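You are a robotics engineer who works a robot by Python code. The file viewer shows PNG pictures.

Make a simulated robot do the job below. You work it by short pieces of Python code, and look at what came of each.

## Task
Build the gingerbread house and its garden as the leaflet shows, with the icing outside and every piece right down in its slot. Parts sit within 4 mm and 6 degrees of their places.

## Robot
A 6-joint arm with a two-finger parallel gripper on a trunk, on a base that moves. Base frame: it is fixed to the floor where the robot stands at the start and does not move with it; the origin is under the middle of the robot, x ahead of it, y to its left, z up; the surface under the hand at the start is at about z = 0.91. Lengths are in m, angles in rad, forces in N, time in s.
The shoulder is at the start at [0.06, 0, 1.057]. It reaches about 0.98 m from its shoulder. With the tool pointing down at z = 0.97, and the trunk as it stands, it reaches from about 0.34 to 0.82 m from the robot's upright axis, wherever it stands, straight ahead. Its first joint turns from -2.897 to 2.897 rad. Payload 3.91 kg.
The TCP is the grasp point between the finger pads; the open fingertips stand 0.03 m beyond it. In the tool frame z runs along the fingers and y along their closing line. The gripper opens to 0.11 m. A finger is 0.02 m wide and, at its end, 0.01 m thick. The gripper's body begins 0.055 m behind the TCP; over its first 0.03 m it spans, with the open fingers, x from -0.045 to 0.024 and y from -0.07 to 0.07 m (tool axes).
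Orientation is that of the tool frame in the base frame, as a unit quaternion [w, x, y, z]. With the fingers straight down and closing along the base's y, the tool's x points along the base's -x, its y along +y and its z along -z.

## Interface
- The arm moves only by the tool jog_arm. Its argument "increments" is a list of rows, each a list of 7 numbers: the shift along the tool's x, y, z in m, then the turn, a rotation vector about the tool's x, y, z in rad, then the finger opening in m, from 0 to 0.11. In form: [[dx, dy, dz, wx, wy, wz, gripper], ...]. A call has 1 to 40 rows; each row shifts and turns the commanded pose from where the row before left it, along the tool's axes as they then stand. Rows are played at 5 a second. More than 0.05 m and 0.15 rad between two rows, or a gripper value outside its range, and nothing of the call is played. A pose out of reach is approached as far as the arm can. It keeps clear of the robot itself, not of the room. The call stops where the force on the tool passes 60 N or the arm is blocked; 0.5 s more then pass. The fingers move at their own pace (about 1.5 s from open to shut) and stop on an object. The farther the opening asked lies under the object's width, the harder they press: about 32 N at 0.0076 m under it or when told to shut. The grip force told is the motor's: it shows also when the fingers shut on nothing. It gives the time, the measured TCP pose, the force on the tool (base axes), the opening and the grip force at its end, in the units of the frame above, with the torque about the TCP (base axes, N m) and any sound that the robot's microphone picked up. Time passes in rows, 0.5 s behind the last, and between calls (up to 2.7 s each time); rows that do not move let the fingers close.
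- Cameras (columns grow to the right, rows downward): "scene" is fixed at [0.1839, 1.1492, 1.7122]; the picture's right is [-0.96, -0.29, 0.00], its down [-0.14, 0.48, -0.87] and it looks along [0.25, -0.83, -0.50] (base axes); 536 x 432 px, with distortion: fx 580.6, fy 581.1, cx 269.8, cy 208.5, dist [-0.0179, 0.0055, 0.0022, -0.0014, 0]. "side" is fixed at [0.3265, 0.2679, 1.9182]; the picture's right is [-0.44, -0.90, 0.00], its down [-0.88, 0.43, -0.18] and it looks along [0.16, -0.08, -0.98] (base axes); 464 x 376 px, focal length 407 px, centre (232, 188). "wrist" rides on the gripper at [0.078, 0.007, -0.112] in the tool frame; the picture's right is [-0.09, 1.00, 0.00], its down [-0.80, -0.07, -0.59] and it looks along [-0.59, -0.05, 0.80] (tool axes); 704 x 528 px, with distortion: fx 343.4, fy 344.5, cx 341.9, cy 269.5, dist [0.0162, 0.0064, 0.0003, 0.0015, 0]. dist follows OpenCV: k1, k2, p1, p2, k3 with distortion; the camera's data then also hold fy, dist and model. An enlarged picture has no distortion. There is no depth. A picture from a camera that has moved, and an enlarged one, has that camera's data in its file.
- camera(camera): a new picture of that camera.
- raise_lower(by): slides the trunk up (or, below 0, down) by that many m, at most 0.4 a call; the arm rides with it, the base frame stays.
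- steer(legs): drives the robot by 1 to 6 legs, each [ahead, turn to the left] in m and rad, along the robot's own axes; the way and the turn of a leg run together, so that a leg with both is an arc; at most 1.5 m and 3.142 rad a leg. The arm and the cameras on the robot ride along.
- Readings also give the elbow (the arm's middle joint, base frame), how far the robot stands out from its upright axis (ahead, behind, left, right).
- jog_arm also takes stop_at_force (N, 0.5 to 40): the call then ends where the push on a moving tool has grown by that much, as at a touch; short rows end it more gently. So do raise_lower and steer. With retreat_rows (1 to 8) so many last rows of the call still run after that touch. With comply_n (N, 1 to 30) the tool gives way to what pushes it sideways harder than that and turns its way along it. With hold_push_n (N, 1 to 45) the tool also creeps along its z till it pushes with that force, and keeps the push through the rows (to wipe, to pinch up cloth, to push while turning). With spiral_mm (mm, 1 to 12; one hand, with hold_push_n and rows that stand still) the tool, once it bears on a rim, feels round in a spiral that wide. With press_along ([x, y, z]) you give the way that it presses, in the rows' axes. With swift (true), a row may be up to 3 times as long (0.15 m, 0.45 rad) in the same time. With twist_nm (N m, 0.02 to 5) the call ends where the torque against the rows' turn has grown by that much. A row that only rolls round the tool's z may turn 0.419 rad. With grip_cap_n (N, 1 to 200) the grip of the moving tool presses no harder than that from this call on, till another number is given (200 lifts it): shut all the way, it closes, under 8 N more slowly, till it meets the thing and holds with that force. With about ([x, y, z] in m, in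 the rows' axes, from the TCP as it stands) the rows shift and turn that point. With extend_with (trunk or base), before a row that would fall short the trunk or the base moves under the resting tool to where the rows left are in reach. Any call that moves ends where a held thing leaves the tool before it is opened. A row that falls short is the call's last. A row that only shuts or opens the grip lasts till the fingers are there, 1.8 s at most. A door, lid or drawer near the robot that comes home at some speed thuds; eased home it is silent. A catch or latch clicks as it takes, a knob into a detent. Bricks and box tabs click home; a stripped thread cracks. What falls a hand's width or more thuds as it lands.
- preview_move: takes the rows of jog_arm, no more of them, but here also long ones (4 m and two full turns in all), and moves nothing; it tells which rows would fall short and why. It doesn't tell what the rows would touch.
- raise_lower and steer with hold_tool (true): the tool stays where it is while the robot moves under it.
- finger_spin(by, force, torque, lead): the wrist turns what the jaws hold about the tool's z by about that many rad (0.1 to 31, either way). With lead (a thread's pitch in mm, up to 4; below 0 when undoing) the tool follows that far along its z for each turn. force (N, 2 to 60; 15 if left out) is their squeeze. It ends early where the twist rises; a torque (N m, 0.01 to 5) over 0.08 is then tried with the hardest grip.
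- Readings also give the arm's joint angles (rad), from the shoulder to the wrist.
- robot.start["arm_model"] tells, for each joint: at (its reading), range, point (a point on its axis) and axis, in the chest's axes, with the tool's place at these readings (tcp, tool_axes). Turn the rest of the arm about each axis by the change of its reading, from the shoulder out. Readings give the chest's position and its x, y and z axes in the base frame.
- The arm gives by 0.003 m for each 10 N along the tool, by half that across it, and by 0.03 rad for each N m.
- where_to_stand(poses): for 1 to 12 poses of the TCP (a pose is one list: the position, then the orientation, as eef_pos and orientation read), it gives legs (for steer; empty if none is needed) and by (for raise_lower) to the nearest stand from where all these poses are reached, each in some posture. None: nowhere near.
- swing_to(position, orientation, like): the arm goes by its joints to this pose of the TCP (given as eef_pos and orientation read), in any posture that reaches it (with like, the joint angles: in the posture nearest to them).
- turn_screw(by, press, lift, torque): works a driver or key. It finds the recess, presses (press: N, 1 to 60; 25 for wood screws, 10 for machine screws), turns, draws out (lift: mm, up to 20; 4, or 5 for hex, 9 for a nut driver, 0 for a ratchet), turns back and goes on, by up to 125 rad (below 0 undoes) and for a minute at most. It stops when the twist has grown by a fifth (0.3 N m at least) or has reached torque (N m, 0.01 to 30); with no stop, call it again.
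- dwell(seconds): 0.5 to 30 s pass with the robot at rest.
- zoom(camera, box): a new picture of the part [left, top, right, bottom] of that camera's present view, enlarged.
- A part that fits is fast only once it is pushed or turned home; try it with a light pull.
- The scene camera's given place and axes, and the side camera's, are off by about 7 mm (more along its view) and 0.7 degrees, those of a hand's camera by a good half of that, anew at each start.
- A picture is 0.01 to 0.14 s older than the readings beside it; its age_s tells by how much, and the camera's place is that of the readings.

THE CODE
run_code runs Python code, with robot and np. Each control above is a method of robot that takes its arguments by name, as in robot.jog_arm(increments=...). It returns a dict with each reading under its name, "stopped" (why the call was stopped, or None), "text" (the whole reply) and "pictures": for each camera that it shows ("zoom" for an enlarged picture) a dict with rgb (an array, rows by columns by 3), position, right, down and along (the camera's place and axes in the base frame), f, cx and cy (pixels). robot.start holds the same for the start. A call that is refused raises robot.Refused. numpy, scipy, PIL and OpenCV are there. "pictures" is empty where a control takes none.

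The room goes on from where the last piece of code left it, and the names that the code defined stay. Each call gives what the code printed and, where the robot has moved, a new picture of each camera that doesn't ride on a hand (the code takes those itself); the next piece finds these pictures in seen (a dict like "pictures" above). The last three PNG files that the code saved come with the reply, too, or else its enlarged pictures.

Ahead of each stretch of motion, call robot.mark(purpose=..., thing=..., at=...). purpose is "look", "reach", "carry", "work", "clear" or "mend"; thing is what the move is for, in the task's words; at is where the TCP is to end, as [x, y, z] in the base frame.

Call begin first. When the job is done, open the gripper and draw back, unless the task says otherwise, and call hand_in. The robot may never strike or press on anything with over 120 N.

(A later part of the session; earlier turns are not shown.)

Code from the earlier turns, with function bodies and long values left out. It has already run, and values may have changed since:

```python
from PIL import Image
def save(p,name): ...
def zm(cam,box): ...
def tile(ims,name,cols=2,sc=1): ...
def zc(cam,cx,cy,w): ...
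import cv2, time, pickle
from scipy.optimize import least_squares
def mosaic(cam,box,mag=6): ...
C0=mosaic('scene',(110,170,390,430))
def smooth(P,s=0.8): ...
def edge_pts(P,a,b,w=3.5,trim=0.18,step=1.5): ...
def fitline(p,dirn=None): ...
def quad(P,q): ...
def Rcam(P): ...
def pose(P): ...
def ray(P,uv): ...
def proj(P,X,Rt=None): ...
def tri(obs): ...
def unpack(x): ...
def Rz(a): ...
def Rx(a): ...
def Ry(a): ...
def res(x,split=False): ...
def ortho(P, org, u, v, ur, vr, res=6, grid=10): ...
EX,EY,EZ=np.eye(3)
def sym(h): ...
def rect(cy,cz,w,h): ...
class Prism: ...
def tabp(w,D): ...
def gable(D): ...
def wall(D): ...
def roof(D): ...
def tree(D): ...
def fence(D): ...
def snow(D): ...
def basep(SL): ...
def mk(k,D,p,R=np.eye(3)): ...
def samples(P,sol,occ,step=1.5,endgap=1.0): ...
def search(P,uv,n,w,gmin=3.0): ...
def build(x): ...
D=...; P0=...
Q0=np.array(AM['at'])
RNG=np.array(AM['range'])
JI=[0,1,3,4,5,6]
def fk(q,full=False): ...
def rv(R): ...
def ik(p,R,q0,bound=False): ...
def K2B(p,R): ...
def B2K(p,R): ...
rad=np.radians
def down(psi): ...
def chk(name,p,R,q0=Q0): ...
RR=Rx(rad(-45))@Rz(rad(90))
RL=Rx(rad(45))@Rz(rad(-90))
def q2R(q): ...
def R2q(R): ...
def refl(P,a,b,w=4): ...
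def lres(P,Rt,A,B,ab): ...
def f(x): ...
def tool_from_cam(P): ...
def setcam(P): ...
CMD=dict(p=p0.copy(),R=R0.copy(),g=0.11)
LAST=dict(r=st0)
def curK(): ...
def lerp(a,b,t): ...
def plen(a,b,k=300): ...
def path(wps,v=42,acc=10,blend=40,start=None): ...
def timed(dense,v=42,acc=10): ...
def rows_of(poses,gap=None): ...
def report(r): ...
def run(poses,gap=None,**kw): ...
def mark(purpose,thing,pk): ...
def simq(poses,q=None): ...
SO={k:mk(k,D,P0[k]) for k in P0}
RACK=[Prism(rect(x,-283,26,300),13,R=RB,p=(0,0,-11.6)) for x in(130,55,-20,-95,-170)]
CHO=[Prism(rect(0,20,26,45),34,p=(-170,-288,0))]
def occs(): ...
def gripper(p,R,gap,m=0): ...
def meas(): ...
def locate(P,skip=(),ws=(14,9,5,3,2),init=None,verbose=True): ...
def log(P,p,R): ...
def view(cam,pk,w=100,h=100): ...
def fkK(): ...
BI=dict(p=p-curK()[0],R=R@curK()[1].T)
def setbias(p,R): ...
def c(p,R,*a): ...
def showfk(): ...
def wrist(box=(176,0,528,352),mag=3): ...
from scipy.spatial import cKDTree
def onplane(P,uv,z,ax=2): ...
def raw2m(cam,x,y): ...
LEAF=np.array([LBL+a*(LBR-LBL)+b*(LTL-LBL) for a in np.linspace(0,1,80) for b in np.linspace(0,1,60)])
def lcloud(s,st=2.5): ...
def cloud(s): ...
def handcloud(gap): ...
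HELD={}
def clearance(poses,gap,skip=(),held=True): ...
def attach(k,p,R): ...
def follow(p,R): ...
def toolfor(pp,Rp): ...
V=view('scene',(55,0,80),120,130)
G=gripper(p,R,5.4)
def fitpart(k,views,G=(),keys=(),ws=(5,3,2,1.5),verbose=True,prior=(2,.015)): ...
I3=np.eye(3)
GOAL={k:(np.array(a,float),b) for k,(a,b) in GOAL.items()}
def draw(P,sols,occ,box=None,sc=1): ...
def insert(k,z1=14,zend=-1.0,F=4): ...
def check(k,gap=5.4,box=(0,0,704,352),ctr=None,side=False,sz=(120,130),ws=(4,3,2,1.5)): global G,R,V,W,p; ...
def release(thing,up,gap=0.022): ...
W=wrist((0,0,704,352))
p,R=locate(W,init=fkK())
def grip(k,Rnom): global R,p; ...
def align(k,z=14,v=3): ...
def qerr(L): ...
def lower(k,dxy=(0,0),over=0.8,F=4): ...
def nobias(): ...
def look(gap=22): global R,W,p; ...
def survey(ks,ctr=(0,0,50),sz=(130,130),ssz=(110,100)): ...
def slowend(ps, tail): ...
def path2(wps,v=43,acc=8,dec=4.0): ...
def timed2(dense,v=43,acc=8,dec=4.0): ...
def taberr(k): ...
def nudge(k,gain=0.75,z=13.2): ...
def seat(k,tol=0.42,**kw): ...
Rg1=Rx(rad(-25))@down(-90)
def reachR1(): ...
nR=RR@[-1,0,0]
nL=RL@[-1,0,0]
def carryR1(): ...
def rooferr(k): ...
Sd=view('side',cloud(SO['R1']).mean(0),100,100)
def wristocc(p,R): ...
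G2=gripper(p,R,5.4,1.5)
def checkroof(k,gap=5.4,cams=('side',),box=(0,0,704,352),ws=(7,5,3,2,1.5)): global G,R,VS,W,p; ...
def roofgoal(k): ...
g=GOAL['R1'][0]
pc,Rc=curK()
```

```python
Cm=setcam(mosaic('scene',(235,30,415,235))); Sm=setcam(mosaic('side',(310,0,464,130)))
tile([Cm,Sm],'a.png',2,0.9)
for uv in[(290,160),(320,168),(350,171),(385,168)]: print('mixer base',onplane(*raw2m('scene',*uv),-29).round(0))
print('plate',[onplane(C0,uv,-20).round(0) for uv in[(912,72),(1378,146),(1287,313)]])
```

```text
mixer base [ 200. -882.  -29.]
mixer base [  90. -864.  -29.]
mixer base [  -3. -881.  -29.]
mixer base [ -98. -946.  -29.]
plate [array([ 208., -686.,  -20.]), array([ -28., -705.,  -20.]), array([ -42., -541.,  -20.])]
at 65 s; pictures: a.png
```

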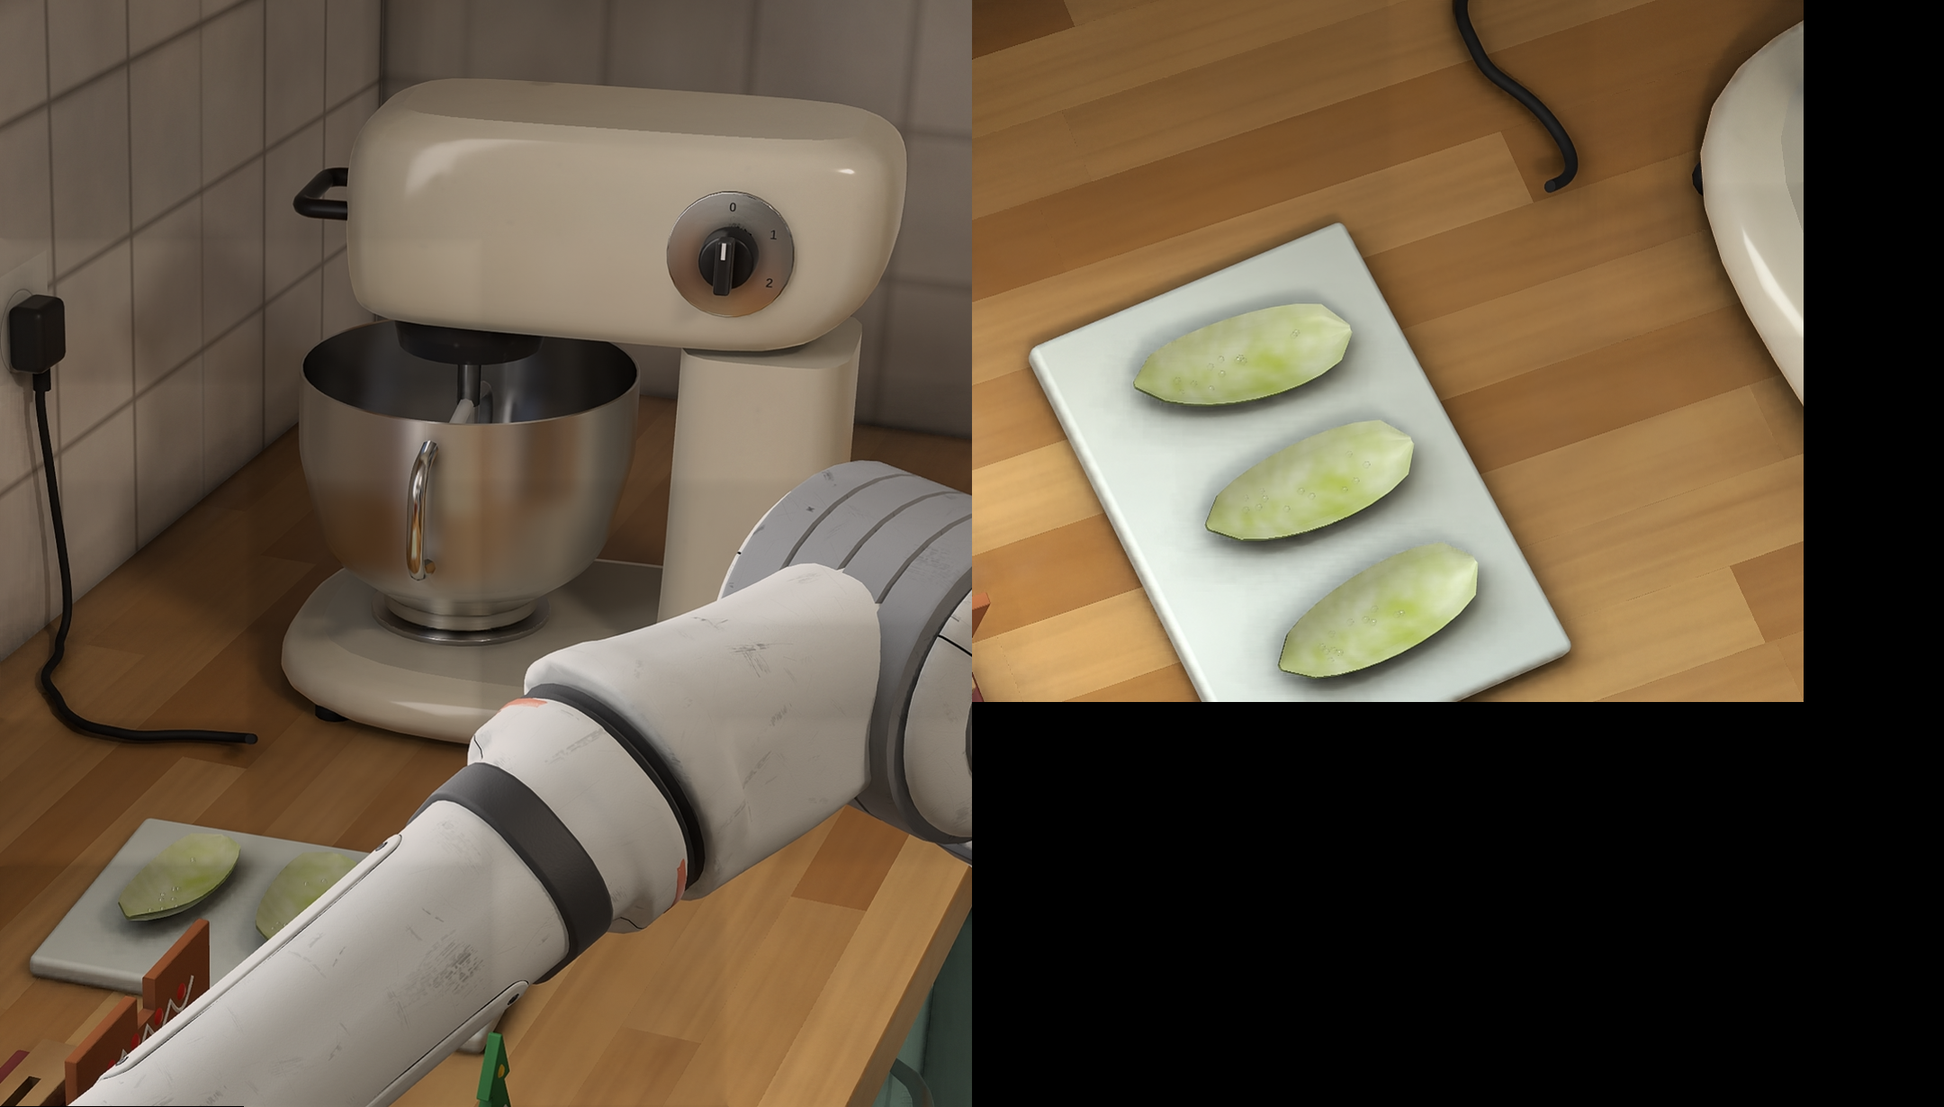

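```python
print('leaf',tri([(Cm,(121/.9,907/.9)),(Sm,((1135-972)/.9,385/.9))]),tri([(Cm,(239/.9,840/.9)),(Sm,((1350-972)/.9,322/.9))]))
CHO=CHO[:1]+[Prism(rect(-615,-14,185,32),255,p=(85,0,0)),Prism(rect(-900,170,170,400),340,p=(70,0,0))]
def orth(R): u,_,vt=np.linalg.svd(R); return u@vt
def fkc(q): a,b=fk(q); return B2K(a,orth(b))
def jpath(wps,q0=None,v=43,acc=8,dec=4.0):
    q=ik(*K2B(*curK()),LAST['r']['joint angles'] if q0 is None else q0)[0]; Q=[q]; bl=[]
    for w in wps:
        if len(w[0])==7: q=np.array(w[0],float); bl.append(w[1])
        else: q=ik(*K2B(w[0],w[1]),w[3] if len(w)>3 else q)[0]; bl.append(w[2] if len(w)>2 else (.5,.5))
        Q.append(q)
    d=[Q[0]]
    def line(b): a=d[-1]; d.extend([a+(b-a)*t for t in np.linspace(0,1,25)[1:]])
    for i in range(1,len(Q)-1):
        a=Q[i]+(Q[i-1]-Q[i])*bl[i-1][0]; b=Q[i]+(Q[i+1]-Q[i])*bl[i-1][1]; line(a)
        d.extend([(1-t)**2*a+2*t*(1-t)*Q[i]+t*t*b for t in np.linspace(0,1,41)[1:]])
    line(Q[-1]); print(np.round(Q,2))
    return timed2([fkc(q) for q in d],v,acc,dec),Q[-1]
Rg2=Rx(rad(85))@down(-90); pg2=np.array([0,-60.2,-24])-30*Rg2[:,2]; t2=P0['R2']+pg2-0.3*Rg2[:,1]
def reachR2():
    pc,Rc=curK()
    return jpath([(pc-70*Rc[:,2],Rc,(.55,.12)),c(t2+[0,-28,85],Rg2,(.15,.6)),c(t2,Rg2)],v=43)
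def carryR2(q0=None):
    pc,Rc=curK(); g=GOAL['R2'][0]
    return jpath([(pc+[0,0,75],Rc,(.68,.3)),([-0.25,-0.05,0,1.85,-0.3,0.72,0.4],(.6,.6)),c(*toolfor(g+85*nL,RL),(.35,.6),[-1.13,.6,0,2,-1.86,1.33,.27]),c(*toolfor(g+18*nL,RL))],q0,v=38)
sv=(dict(CMD),dict(HELD),dict(BI)); HELD.clear(); nobias(); GOAL['R2']=roofgoal('R2')
ps,q=reachR2(); simq(ps); clearance(ps,20)
pb,Rb=K2B(*ps[-1]); CMD.update(p=pb,R=Rb); attach('R2',t2,Rg2)
ps,q2=carryR2(q); simq(ps,q); clearance(ps,6); print(np.array([np.r_[a,b[:,2]] for a,b in ps[::2]]).round(2))
e=[c(*toolfor(GOAL['R2'][0]+h*nL,RL)) for h in(8,4,0)]; e+=[(e[-1][0]-d*EX,e[-1][1]) for d in (10,20,40,60)]; simq(e,q2); clearance(e,16,held=False)
print([B2K(x,I3)[0].round(0) for x in fk(ik(*K2B(*e[2]),q2)[0],True)[2]])
CMD.update(sv[0]); HELD.update(sv[1]); BI.update(sv[2])
```

```text
leaf (array([ 0.156 , -0.5524,  0.0029]), np.float64(0.0024681129565671564)) (array([ 0.1497, -0.6685, -0.0103]), np.float64(0.005200839572673567))
[[-0.94  0.77  0.    1.19 -0.75  1.66  1.  ]
 [-1.01  0.83  0.    0.97 -0.74  1.83  0.93]
 [ 0.57  0.65  0.    1.75  1.18  1.8   0.67]
 [ 0.53  0.79  0.    1.79  1.18  1.7   0.52]]
rows 30 min margin 0.18 max dq 0.10
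hand [6, 6, 14, 12, 0, 0, 12, 5, 22, 39, 57, 62, 58, 36, 28, 21, 11, 11, 12, 14, 18, 23, 29, 31, 21, 6, 6, 7, 6, 6]
[[ 0.53  0.79  0.    1.79  1.18  1.7   0.52]
 [ 0.53  0.65  0.    1.79  1.21  1.75  0.65]
 [-0.25 -0.05  0.    1.85 -0.3   0.72  0.4 ]
 [-1.16  0.57  0.    1.81 -1.78  1.29  0.05]
 [-1.13  0.58  0.    1.98 -1.85  1.32  0.23]]
rows 46 min margin 0.29 max dq 0.08
hand [23, 35, 55, 78, 95, 99, 99, 99, 99, 99, 99, 99, 99, 99, 99, 99, 99, 99, 99, 99, 99, 99, 99, 99, 99, 99, 99, 99, 99, 99, 99, 99, 97, 80, 63, 47, 33, 28, 24, 33, 39, 30, 15, 10, 8, 8]
part [0, 3, 21, 28, 24, 23, 14, 6, 1, 0, 0, 1, 0, 0, 0, 0, 1, 12, 22, 30, 36, 42, 48, 56, 63, 71, 79, 81, 81, 82, 83, 84, 74, 53, 32, 11, 0, 1, 11, 25, 37, 38, 22, 13, 9, 8]
[[  54.78 -447.81   63.95    0.      1.     -0.09]
 [  55.28 -446.64   95.47   -0.01    1.     -0.1 ]
 [  42.74 -419.67  120.95   -0.11    0.96   -0.26]
 [  28.77 -395.64  125.93   -0.19    0.87   -0.45]
 [  18.62 -380.1   127.25   -0.24    0.74   -0.62]
 [  13.47 -370.5   130.83   -0.23    0.6    -0.77]
 [  12.76 -363.57  138.81   -0.18    0.44   -0.88]
 [  14.72 -356.21  149.39   -0.11    0.29   -0.95]
 [  18.59 -346.62  161.94   -0.02    0.15   -0.99]
 [  23.35 -333.56  175.31    0.09    0.03   -1.  ]
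 [  28.06 -316.25  188.14    0.19   -0.07   -0.98]
 [  31.93 -294.6   199.1     0.3    -0.15   -0.94]
 [  34.38 -268.83  207.2     0.39   -0.21   -0.89]
 [  34.94 -239.27  211.8     0.49   -0.26   -0.83]
 [  33.25 -206.38  212.86    0.58   -0.29   -0.76]
 [  28.82 -170.38  210.59    0.66   -0.31   -0.68]
 [  20.85 -131.29  205.24    0.75   -0.31   -0.59]
 [   8.33  -88.93  197.79    0.83   -0.29   -0.48]
 [ -10.85  -42.65  190.36    0.91   -0.23   -0.35]
 [ -38.72    5.31  180.8     0.97   -0.13   -0.22]
 [ -75.13   47.61  164.38    1.      0.01   -0.1 ]
 [ -89.53   41.46  138.57    1.      0.06   -0.06]
 [ -89.94   31.31  129.29    1.      0.06   -0.06]]
rows 7 min margin 0.49 max dq 0.04
hand [1, 1, 1, 11, 20, 35, 54]
[array([-442., -443.,  -43.]), array([-442., -443.,  117.]), array([-363., -203.,  429.]), array([-334., -115.,  346.]), array([-294.,    5.,  128.]), array([-224.,   10.,  124.])]
at 65 s; pictures: none, as the robot has not moved
```

```python
from scipy.interpolate import BSpline
def optpath(Qs,Qm,Qe,gap,want=38,ramp=0.55,held=False,n=46,c0=(6,6)):
    k=HELD.get('k') if held else None
    T=cKDTree(np.concatenate([cloud(s)[::3] for nme,s in SO.items() if nme!=k]+[cloud(s)[::5] for s in RACK+CHO]+[LEAF]))
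    H=handcloud(gap)[::40]; H=np.r_[H,[(x,y,30) for x in(-10,10) for y in(-gap/2-10,gap/2+10)]]
    if k:
        E=SO[k].ledges(); H=np.r_[H,np.concatenate([E[:,0]*(1-t)+E[:,1]*t for t in(0,.25,.5,.75)])[::2]@HELD['R'].T+HELD['p']]
    Qs,Qm,Qe=map(np.array,(Qs,Qm,Qe)); m=len(Qs)+len(Qm)+len(Qe); kn=np.r_[[0]*3,np.linspace(0,1,m-2),[1]*3]
    def curve(x,n):
        M=Qm.copy(); M[:,JI]=x.reshape(-1,6); return BSpline(kn,np.r_[Qs,M,Qe],3)(np.linspace(0,1,n))
    def f(x):
        Q=curve(x,n); ps=[fkc(q) for q in Q]; P_=np.array([a for a,b in ps]); dR=np.array([rv(b[1]@a[1].T) for a,b in zip(ps,ps[1:])])
        d=np.array([T.query(H@b.T+a,distance_upper_bound=70)[0].min() for a,b in ps]); d=np.minimum(d,70)
        need=np.minimum(want,np.minimum(c0[0]+ramp*np.linalg.norm(P_-P_[0],axis=1),c0[1]+ramp*np.linalg.norm(P_-P_[-1],axis=1))-8)
        mg=np.minimum(Q-RNG[:,0],RNG[:,1]-Q)[:,JI].min(1)
        return np.r_[np.diff(P_,axis=0).ravel(),300*dR.ravel(),150*np.diff(Q,axis=0).ravel(),3*np.diff(P_,2,axis=0).ravel(),4*np.clip(need-d,0,None),300*np.clip(.15-mg,0,None),300*np.clip(.6-Q[:,5],0,None)]
    s=least_squares(f,Qm[:,JI].ravel(),max_nfev=25,diff_step=None,x_scale=.1)
    return [fkc(q) for q in curve(s.x,400)],s.x.reshape(-1,6)
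def qof(p,R,q): return ik(*K2B(p,R),q)[0]
def planreach2():
    pc,Rc=curK(); q=qof(pc,Rc,LAST['r']['joint angles']); qe=qof(*c(t2,Rg2),[.53,.79,0,1.79,1.18,1.7,.52])
    Qs=[q,qof(pc-18*Rc[:,2],Rc,q),qof(pc-58*Rc[:,2]+[0,0,8],Rc,q)]; Qe=[qof(*c(t2+[0,-22,75],Rg2),qe),qof(*c(t2+[0,-8,22],Rg2),qe),qe]
    Qm=[qof((-50,-30,290),down(-20),Q0),qof((30,-330,270),Rx(rad(45))@down(-80),Q0)]
    return optpath(Qs,Qm,Qe,20)+(qe,)
def plancarry2(q0,hn=18):
    pc,Rc=curK(); q=qof(pc,Rc,q0); g=GOAL['R2'][0]; qe=qof(*c(*toolfor(g+hn*nL,RL)),[-1.13,.6,0,2,-1.86,1.33,.27])
    Qs=[q,qof(pc+[0,0,18],Rc,q),qof(pc+[0,0,70],Rc,q)]; Qe=[qof(*c(*toolfor(g+(hn+55)*nL+[0,0,15],RL)),qe),qof(*c(*toolfor(g+(hn+15)*nL,RL)),qe),qe]
    Qm=[[0.1,0.05,0,1.5,0.6,1.25,0.5],[-0.7,0.05,0,1.6,-1.0,0.85,0.3]]
    return optpath(Qs,Qm,Qe,6,held=True,c0=(0,8))+(qe,)
t0=time.time(); sv=(dict(CMD),dict(HELD),dict(BI)); HELD.clear(); nobias()
dn,x,q=planreach2(); ps=timed2(dn,44,8,5); print(x.round(2)); simq(ps); clearance(ps,20); print(np.array([np.r_[a,b[:,2]] for a,b in ps[::3]]).round(2))
pb,Rb=K2B(*ps[-1]); CMD.update(p=pb,R=Rb); attach('R2',t2,Rg2)
dn,x,q2=plancarry2(q); ps=timed2(dn,42,8,5); print(x.round(2)); simq(ps,q); clearance(ps,6); print(np.array([np.r_[a,b[:,2]] for a,b in ps[::3]]).round(2))
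CMD.update(sv[0]); HELD.update(sv[1]); BI.update(sv[2]); print(time.time()-t0)
```

```text
[[-0.58  0.53  1.03  0.01  1.56  1.12]
 [-0.04  0.46  1.38  0.69  1.63  0.72]]
rows 27 min margin 0.26 max dq 0.13
hand [6, 6, 11, 19, 25, 32, 43, 56, 71, 87, 99, 99, 99, 99, 99, 99, 95, 84, 73, 61, 47, 28, 6, 6, 7, 6, 6]
[[ -36.46    7.57  142.67    0.42   -0.64   -0.64]
 [ -40.84   19.52  180.92    0.34   -0.6    -0.72]
 [ -12.86  -14.59  214.45    0.13   -0.38   -0.92]
 [  17.12  -69.02  241.06   -0.09   -0.07   -0.99]
 [  42.   -152.19  242.39   -0.31    0.27   -0.91]
 [  59.18 -249.19  217.09   -0.4     0.59   -0.7 ]
 [  66.68 -346.83  178.7    -0.32    0.84   -0.43]
 [  60.05 -438.97  124.2    -0.08    0.98   -0.16]
 [  54.68 -449.95   66.33   -0.      1.     -0.09]]
[[-0.16  0.38  1.34  0.23  1.75  0.26]
 [-0.83  0.44  1.29 -0.59  1.63  0.38]]
rows 40 min margin 0.26 max dq 0.11
hand [23, 35, 56, 77, 98, 99, 99, 99, 99, 99, 99, 99, 99, 99, 99, 99, 99, 99, 99, 99, 99, 99, 99, 99, 99, 99, 89, 79, 71, 64, 60, 57, 52, 48, 43, 36, 20, 11, 8, 8]
part [0, 3, 19, 31, 38, 43, 40, 38, 38, 37, 37, 38, 40, 44, 48, 52, 56, 60, 66, 74, 81, 89, 99, 99, 94, 84, 72, 60, 48, 38, 33, 32, 34, 38, 39, 35, 25, 14, 9, 8]
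[[  54.59 -447.72   63.97   -0.      1.     -0.09]
 [  52.18 -427.97  112.89   -0.1     0.98   -0.15]
 [  40.09 -377.21  150.24   -0.35    0.87   -0.35]
 [  26.77 -331.96  176.31   -0.5     0.65   -0.57]
 [  15.58 -290.65  200.38   -0.54    0.36   -0.76]
 [   6.45 -246.78  223.64   -0.43    0.04   -0.9 ]
 [  -3.14 -195.6   240.32   -0.21   -0.25   -0.94]
 [ -12.5  -143.74  245.93    0.09   -0.47   -0.88]
 [ -18.41  -98.99  243.17    0.41   -0.58   -0.71]
 [ -23.38  -58.18  236.16    0.67   -0.55   -0.5 ]
 [ -35.4   -15.    222.35    0.87   -0.4    -0.29]
 [ -59.84   27.4   194.03    0.98   -0.16   -0.13]
 [ -88.29   41.26  143.45    1.      0.05   -0.06]
 [ -89.98   30.55  128.62    1.      0.06   -0.06]]
40.047489643096924
at 65 s; pictures: none, as the robot has not moved
```

```python
pc,Rc=curK(); uR=np.array([0,-1,-1])/2**.5
r=run([(pc-h*nR+0.35*h*uR,Rc) for h in (0.9,1.6)],stop_at_force=3); e=checkroof('R1')
if e[:,2].max()<1.2:
    release('roof panel',-45*Rc[:,2],0.018)
    W=wrist((0,0,704,352)); p,R=locate(W,skip=['R1'],init=fkK()); Sd=view('side',cloud(SO['R1']).mean(0),100,100); G=gripper(p,R,18,1.5)
    fitpart('R1',[Sd,W],G); rooferr('R1')
    Image.fromarray(draw(W,SO.values(),occs()+G,(500,0,1700,1056))).save('a.png');Image.fromarray(draw(Sd,SO.values(),occs()+G,None,2)).save('b.png')
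```

```text
t 66.7 stop stopped in row 2: the force on the tool changed by as much as was asked; the commanded pose now lies on the row's line, as far along as the tool got | K [-35.5   6.5 141.3] d [-0.7  0.7  2.7] dR [-0.02 -0.05 -0.25] F [-0.1 -0.3  0.5] T [-0.04  0.   -0.07] gap 0.0054 32.1 q [-0.94  0.77  0.    1.19 -0.75  1.66  1.  ] chest [-0.0005, -0.0007, 1.0566]
time_s: 66.7
eef_pos: [0.5209, 0.3938, 1.0815]
orientation: [0.175, -0.026, 0.905, -0.388]
ft_force: [-0.1, -0.3, 0.5]
wrist_torque: [-0.04, 0.01, -0.07]
finger_gap: 0.0054
grip_force: 32.1
joint angles: [-0.939, 0.771, 0.0, 1.189, -0.752, 1.66, 1.004]
elbow: [0.2418, 0.2498, 1.3172]
joints allow a turn about the tool's z of: [1.92, -4.014]
trunk travel left (down, up): [-0.482, 0.128]
robot x, y, heading: [-0.0, -0.0002, 0.001]
stands out: [0.545, 0.26, 0.597, 0.263]
chest position: [-0.0005, -0.0007, 1.0566]
chest axes: [[1.0, 0.0, 0.0], [0.0, 1.0, 0.0], [0.0, 0.0, 1.0]]
stopped in row 2: the force on the tool changed by as much as was asked; the commanded pose now lies on the row's line, as far along as the tool got
tool K [-35.11   4.98 138.88] -cmd [ 0.44 -1.48 -2.4 ] [ 0.11 -0.03 -0.11] -meas [ 0.44 -1.48 -2.4 ] [ 0.11 -0.03 -0.11] n 816 med 0.37
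R1 [  0.54  -3.07 131.25] n [747, 303] med 0.21 {} err [ 0.33 -1.03 -0.16] [0.19 0.03 0.1 ]
  in hand [-27.65  -0.24  25.08]
hole-lug (x, down-slope, normal): front [0.44 0.71 0.39] back [0.3  0.95 0.5 ]
t 67.5 stop None | K [-35.4   6.6 141. ] d [ 0.2  0.1 -0.3] dR [0. 0. 0.] F [-0.2  0.3 -0.1] T [-0.02  0.03  0.  ] gap 0.0184 0.0 q [-0.94  0.77  0.    1.19 -0.75  1.66  1.  ] chest [-0.0005, -0.0006, 1.0566]
tool K [-34.93   5.14 138.49] -cmd [ 0.61 -1.32 -2.79] [ 0.09 -0.01 -0.11] -meas [ 0.43 -1.45 -2.49] [ 0.09 -0.01 -0.11] n 857 med 0.42
R1 [  0.63  -3.13 131.14] n [735, 533] med 0.21 {} err [ 0.42 -1.08 -0.26] [0.2  0.11 0.04]
hole-lug (x, down-slope, normal): front [0.44 0.73 0.36] back [0.31 1.15 0.45]
at 67 s; pictures: scene, side, a.png, b.png
```

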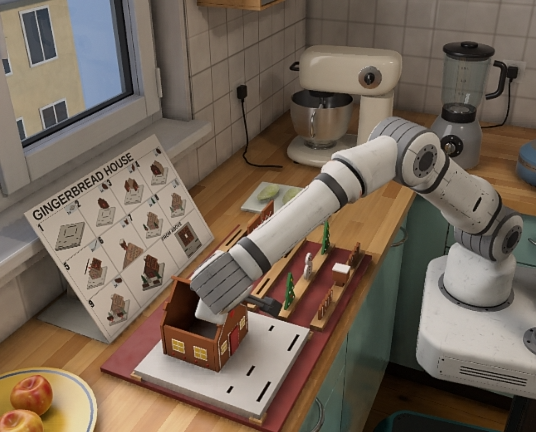

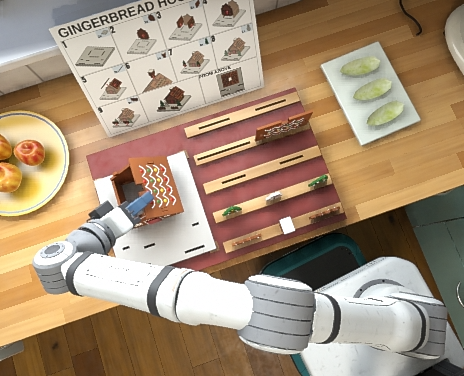

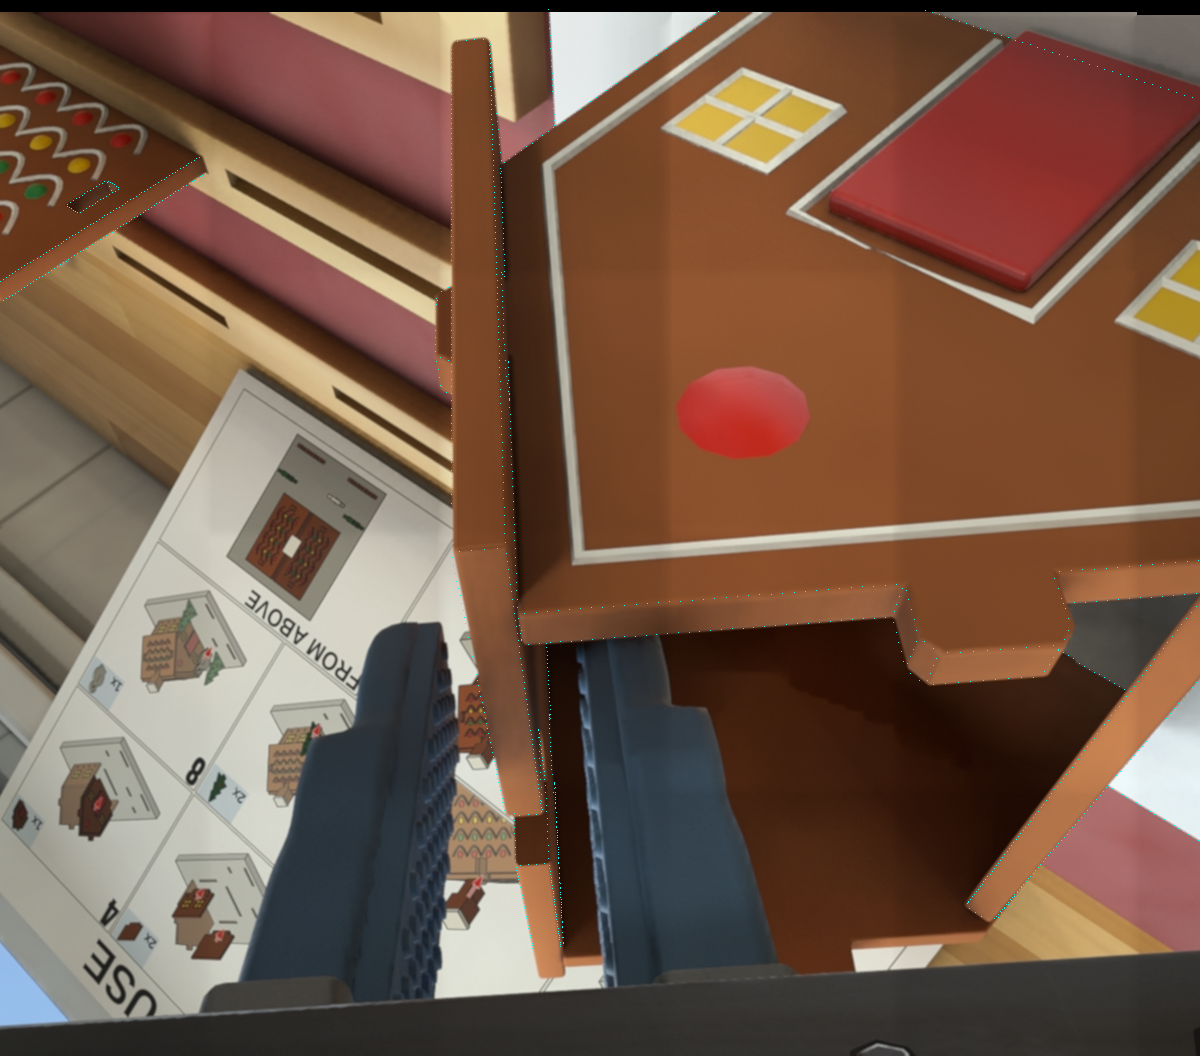

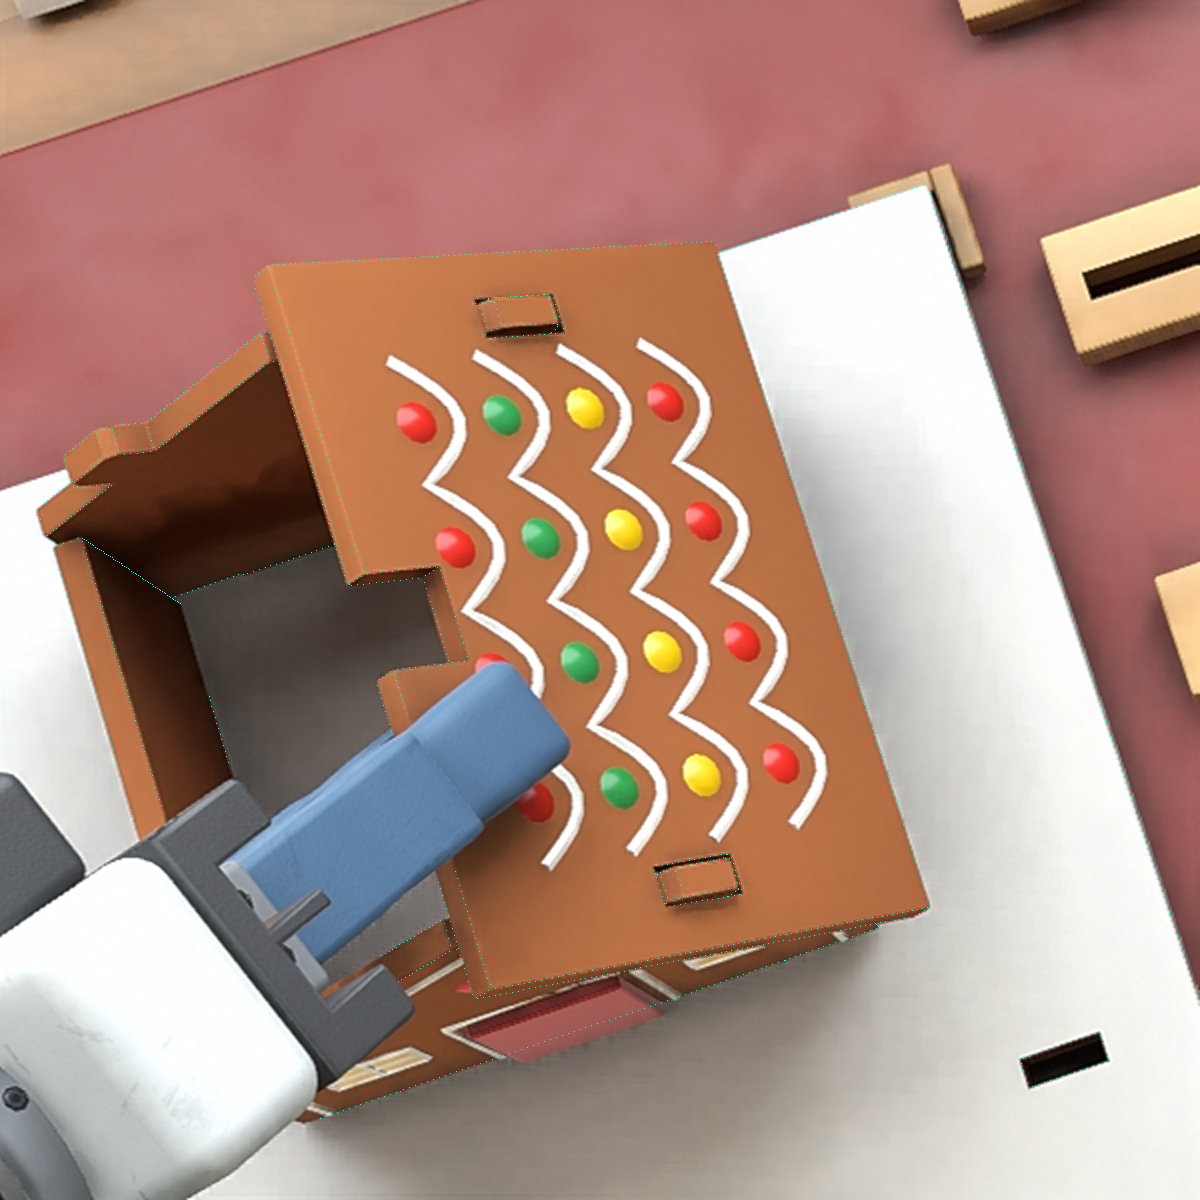

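```python
pb,Rb=K2B(pc-1.3*nR+0.45*uR,Rc); CMD.update(p=pb,R=Rb); print(p-curK()[0])
import re
def run(poses,gap=None,**kw):
    rows,p,R,g=rows_of(poses,gap); assert len(rows)<=40,len(rows); st=curK()
    r=robot.jog_arm(increments=rows,**kw); LAST['r']=r; CMD.update(p=p,R=R,g=g)
    if r['stopped']:
        m=re.search(r'row (\d+)',r['stopped']); n=int(m.group(1)) if m else len(poses); al=[st]+list(poses[:n]); pa=fkK()[0]-BI['p']
        cand=[lerp(a,b,t) for a,b in zip(al,al[1:]) for t in np.linspace(0,1,11)]; b=min(cand,key=lambda x:np.linalg.norm(x[0]-pa)); pb,Rb=K2B(*b); CMD.update(p=pb,R=Rb)
    report(r)
    for l in r['text'].split('\n'):
        if 'sound' in l or 'heard' in l: print(l)
    return r
nobias(); dn,x,q=planreach2(); ps=timed2(dn,44,6,5); assert simq(ps)>0.1; a,_=clearance(ps,18); gs=[0.018]*6+[0.028]*(len(ps)-6)
t=robot.preview_move(increments=rows_of(ps,gs)[0])['text']; print(t); assert 'every row' in t and min(a)>=5
mark('reach','roof panel',t2); r=run(ps,gs); showfk(); look(28); print(t2)
V=view('scene',(55,-440,50),130,110); Sd=view('side',(55,-440,50),110,90); G=gripper(p,R,28)
Image.fromarray(draw(V,G+[SO['R2']],G+occs()[:-2],None,1.7)).save('b.png');Image.fromarray(draw(Sd,G+[SO['R2']],G+occs()[:-2],None,2.1)).save('c.png')
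```

```text
[-0.043  -0.4447 -0.3565]
rows 28 min margin 0.26 max dq 0.12
hand [6, 5, 6, 16, 22, 27, 37, 51, 67, 84, 99, 99, 99, 99, 99, 99, 99, 97, 86, 74, 62, 48, 28, 5, 5, 6, 5, 5]
every row is in reach
t 73.3 stop None | K [  54.2 -446.5   64.6] d [-0.3  1.2  4.6] dR [-0.11 -0.04 -0.05] F [-0.2  0.1  0.1] T [-0.05  0.    0.02] gap 0.0284 0.1 q [0.53 0.78 0.   1.8  1.18 1.7  0.52] chest [-0.0003, -0.0008, 1.0566]
  fk [  54.74 -448.56   62.6 ] -cmd [ 0.24 -0.85  2.6 ] [ 0.02 -0.1  -0.  ]
tool K [  54.76 -448.66   62.65] -cmd [ 0.25 -0.95  2.66] [0.1  0.1  0.01] -meas [ 0.52 -2.18 -1.92] [0.21 0.15 0.06] n 2299 med 0.39
[  54.6083 -448.0068   60.5949]
at 73 s; pictures: scene, side, a.png, b.png, c.png
```

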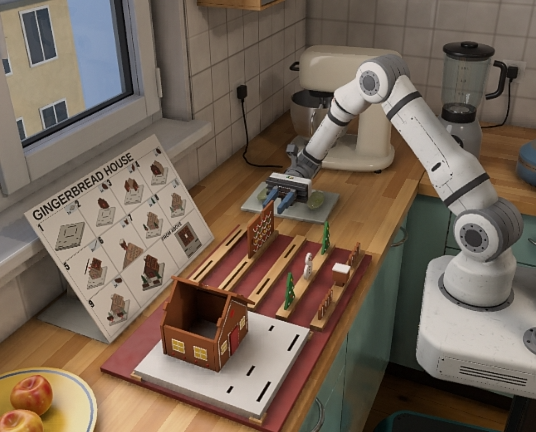

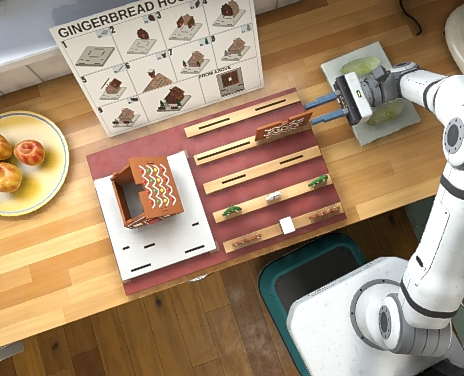

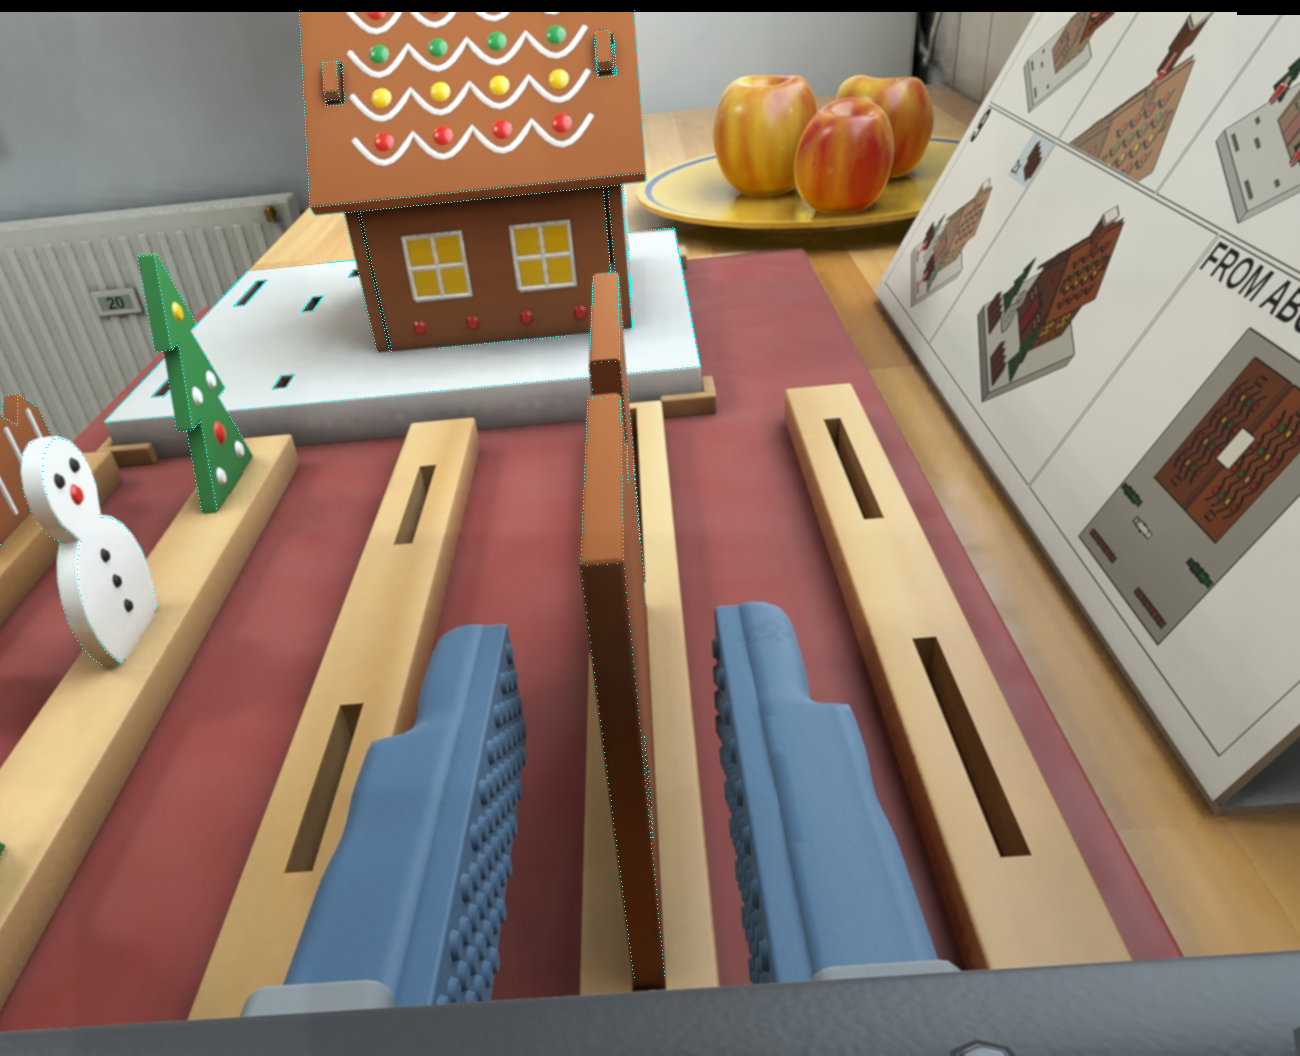

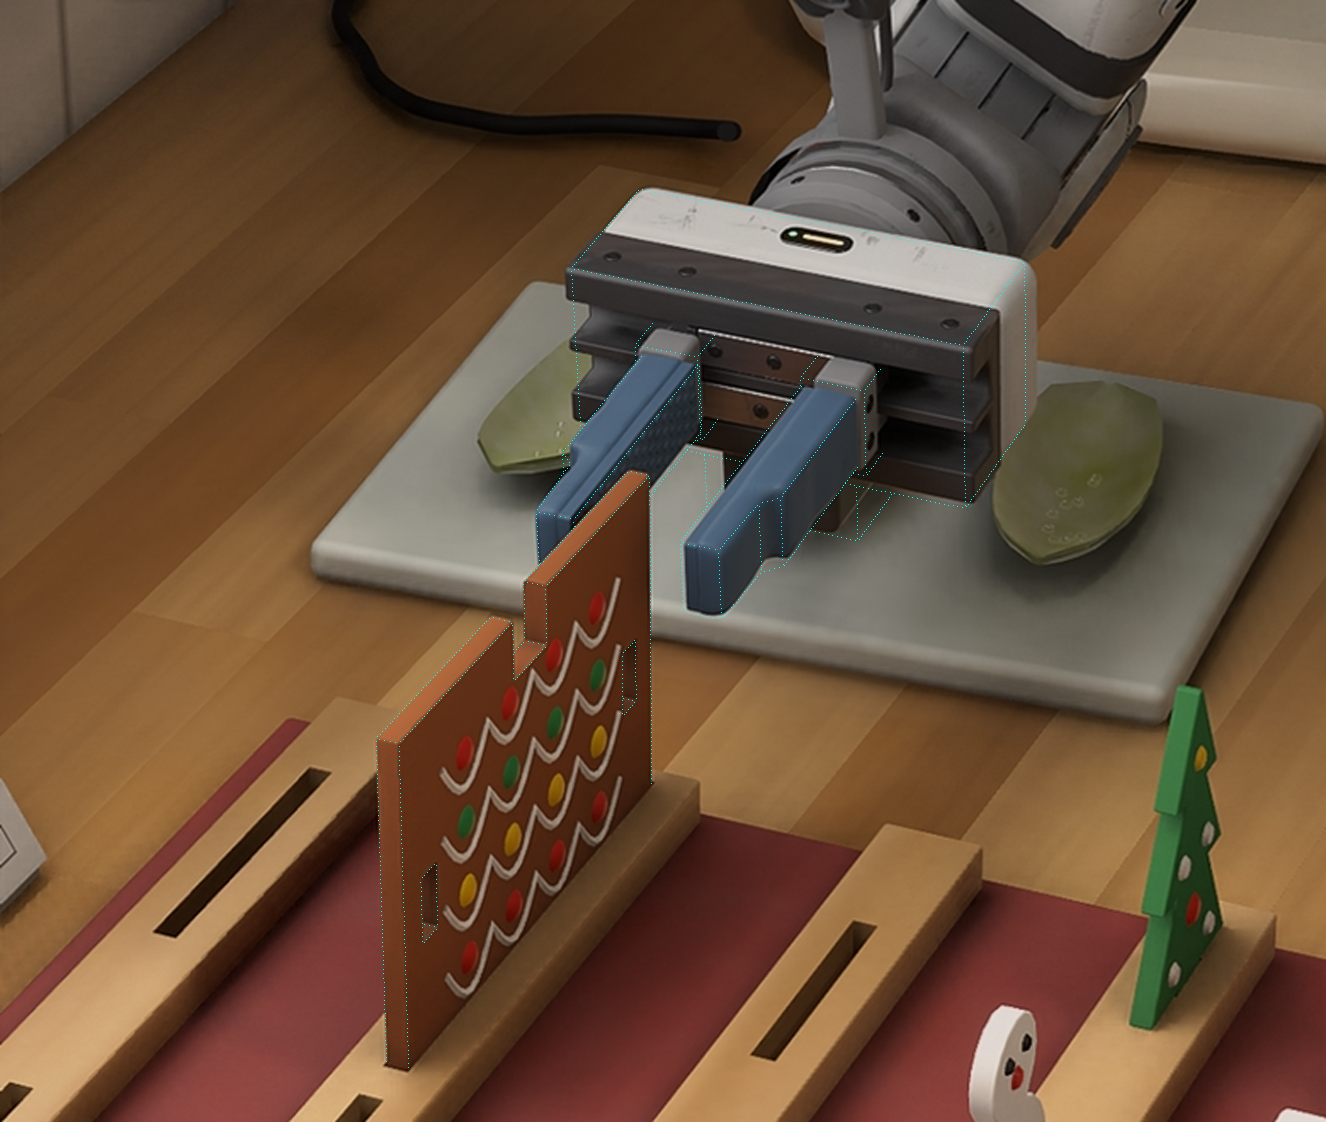

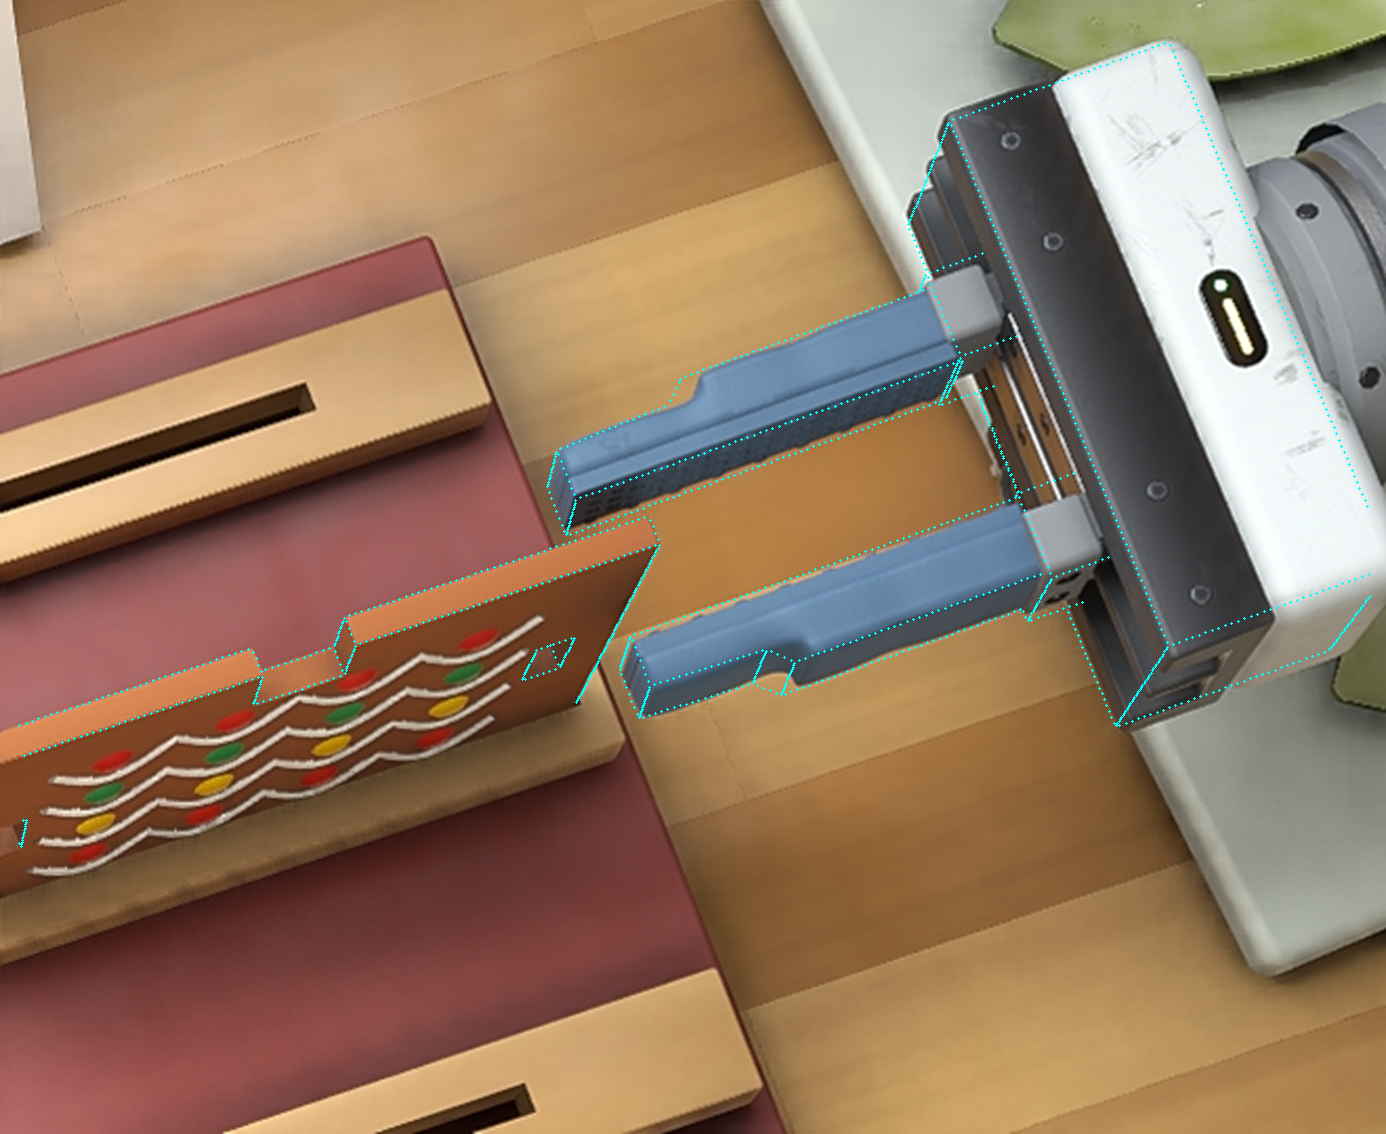

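```python
_=survey(['GB','GF','R1'],ctr=(0,0,70),sz=(140,140)); GOAL['R2']=roofgoal('R2')
grip('R2',Rg2); pc,Rc=curK(); mark('carry','roof panel',toolfor(*GOAL['R2'])[0])
r=run([(pc+[0,0,z],Rc) for z in(2.5,7)])
W=wrist((0,0,704,352)); p,R=locate(W,skip=['R2'],init=fkK()); log(W,p,R); follow(p,R); G=gripper(p,R,5.4,1.5)
V=view('scene',(55,-390,50),100,100); Sd=view('side',(55,-390,50),100,80)
CH3=CHO; CHO=CHO[:1]
fitpart('R2',[V,Sd,W],G); print(np.degrees(rv(SO['R2'].R))); attach('R2',p,R); setbias(p,R); print(HELD['p'],np.degrees(rv(HELD['R']@Rg2)))
Image.fromarray(draw(V,[SO['R2']],G+occs(),None,2)).save('b.png');Image.fromarray(draw(Sd,[SO['R2']],G+occs(),None,2)).save('c.png'); Image.fromarray(draw(W,[SO['R2']],occs()+G,(700,0,1400,1056))).save('a.png'); CHO=CH3
```

```text
GB [55.15  0.24  0.33] n [442, 241] med 0.17 {} err [0.15 0.24 0.33] [-0.02  0.01 -0.  ]
GF [-55.2    0.41   0.32] n [527, 328] med 0.19 {} err [-0.2   0.41  0.32] [0.06 0.12 0.01]
R1 [  0.64  -3.05 131.03] n [576, 784] med 0.25 {} err [ 0.43 -1.01 -0.38] [0.13 0.08 0.01]
t 74.2 stop None | K [  54.4 -446.4   64.4] d [-0.1  1.3  4.4] dR [ 0.   -0.03  0.06] F [-0.3 -1.3  0.3] T [0.01 0.   0.03] gap 0.0052 32.0 q [0.53 0.78 0.   1.79 1.18 1.7  0.52] chest [-0.0004, -0.0007, 1.0566]
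  in hand [27.01  0.28 88.75] [-0.02 -0.1  -0.1 ]
t 75.2 stop None | K [  54.2 -447.8   70.1] d [-0.3 -0.1  3.1] dR [ 0.02 -0.27 -0.16] F [1.9 1.1 0.9] T [-0.02 -0.13 -0.04] gap 0.0053 31.9 q [0.53 0.77 0.   1.8  1.19 1.71 0.52] chest [-0.0003, -0.0007, 1.0566]
tool K [  54.12 -448.41   68.42] -cmd [-0.39 -0.71  1.42] [ 0.05 -0.11 -0.07] -meas [-0.08 -0.62 -1.66] [0.03 0.16 0.09] n 1967 med 0.37
R2 [  54.3  -357.57   87.89] n [643, 631, 445] med 0.24 {} err [  54.18 -359.97  -43.68] [-35.46 -35.33  84.8 ]
[-0.0535 -0.2932 -0.0867]
[27.2344  0.0986 88.8214] [-0.0297 -0.1018 -0.1801]
at 75 s; pictures: scene, side, b.png, c.png, a.png
```

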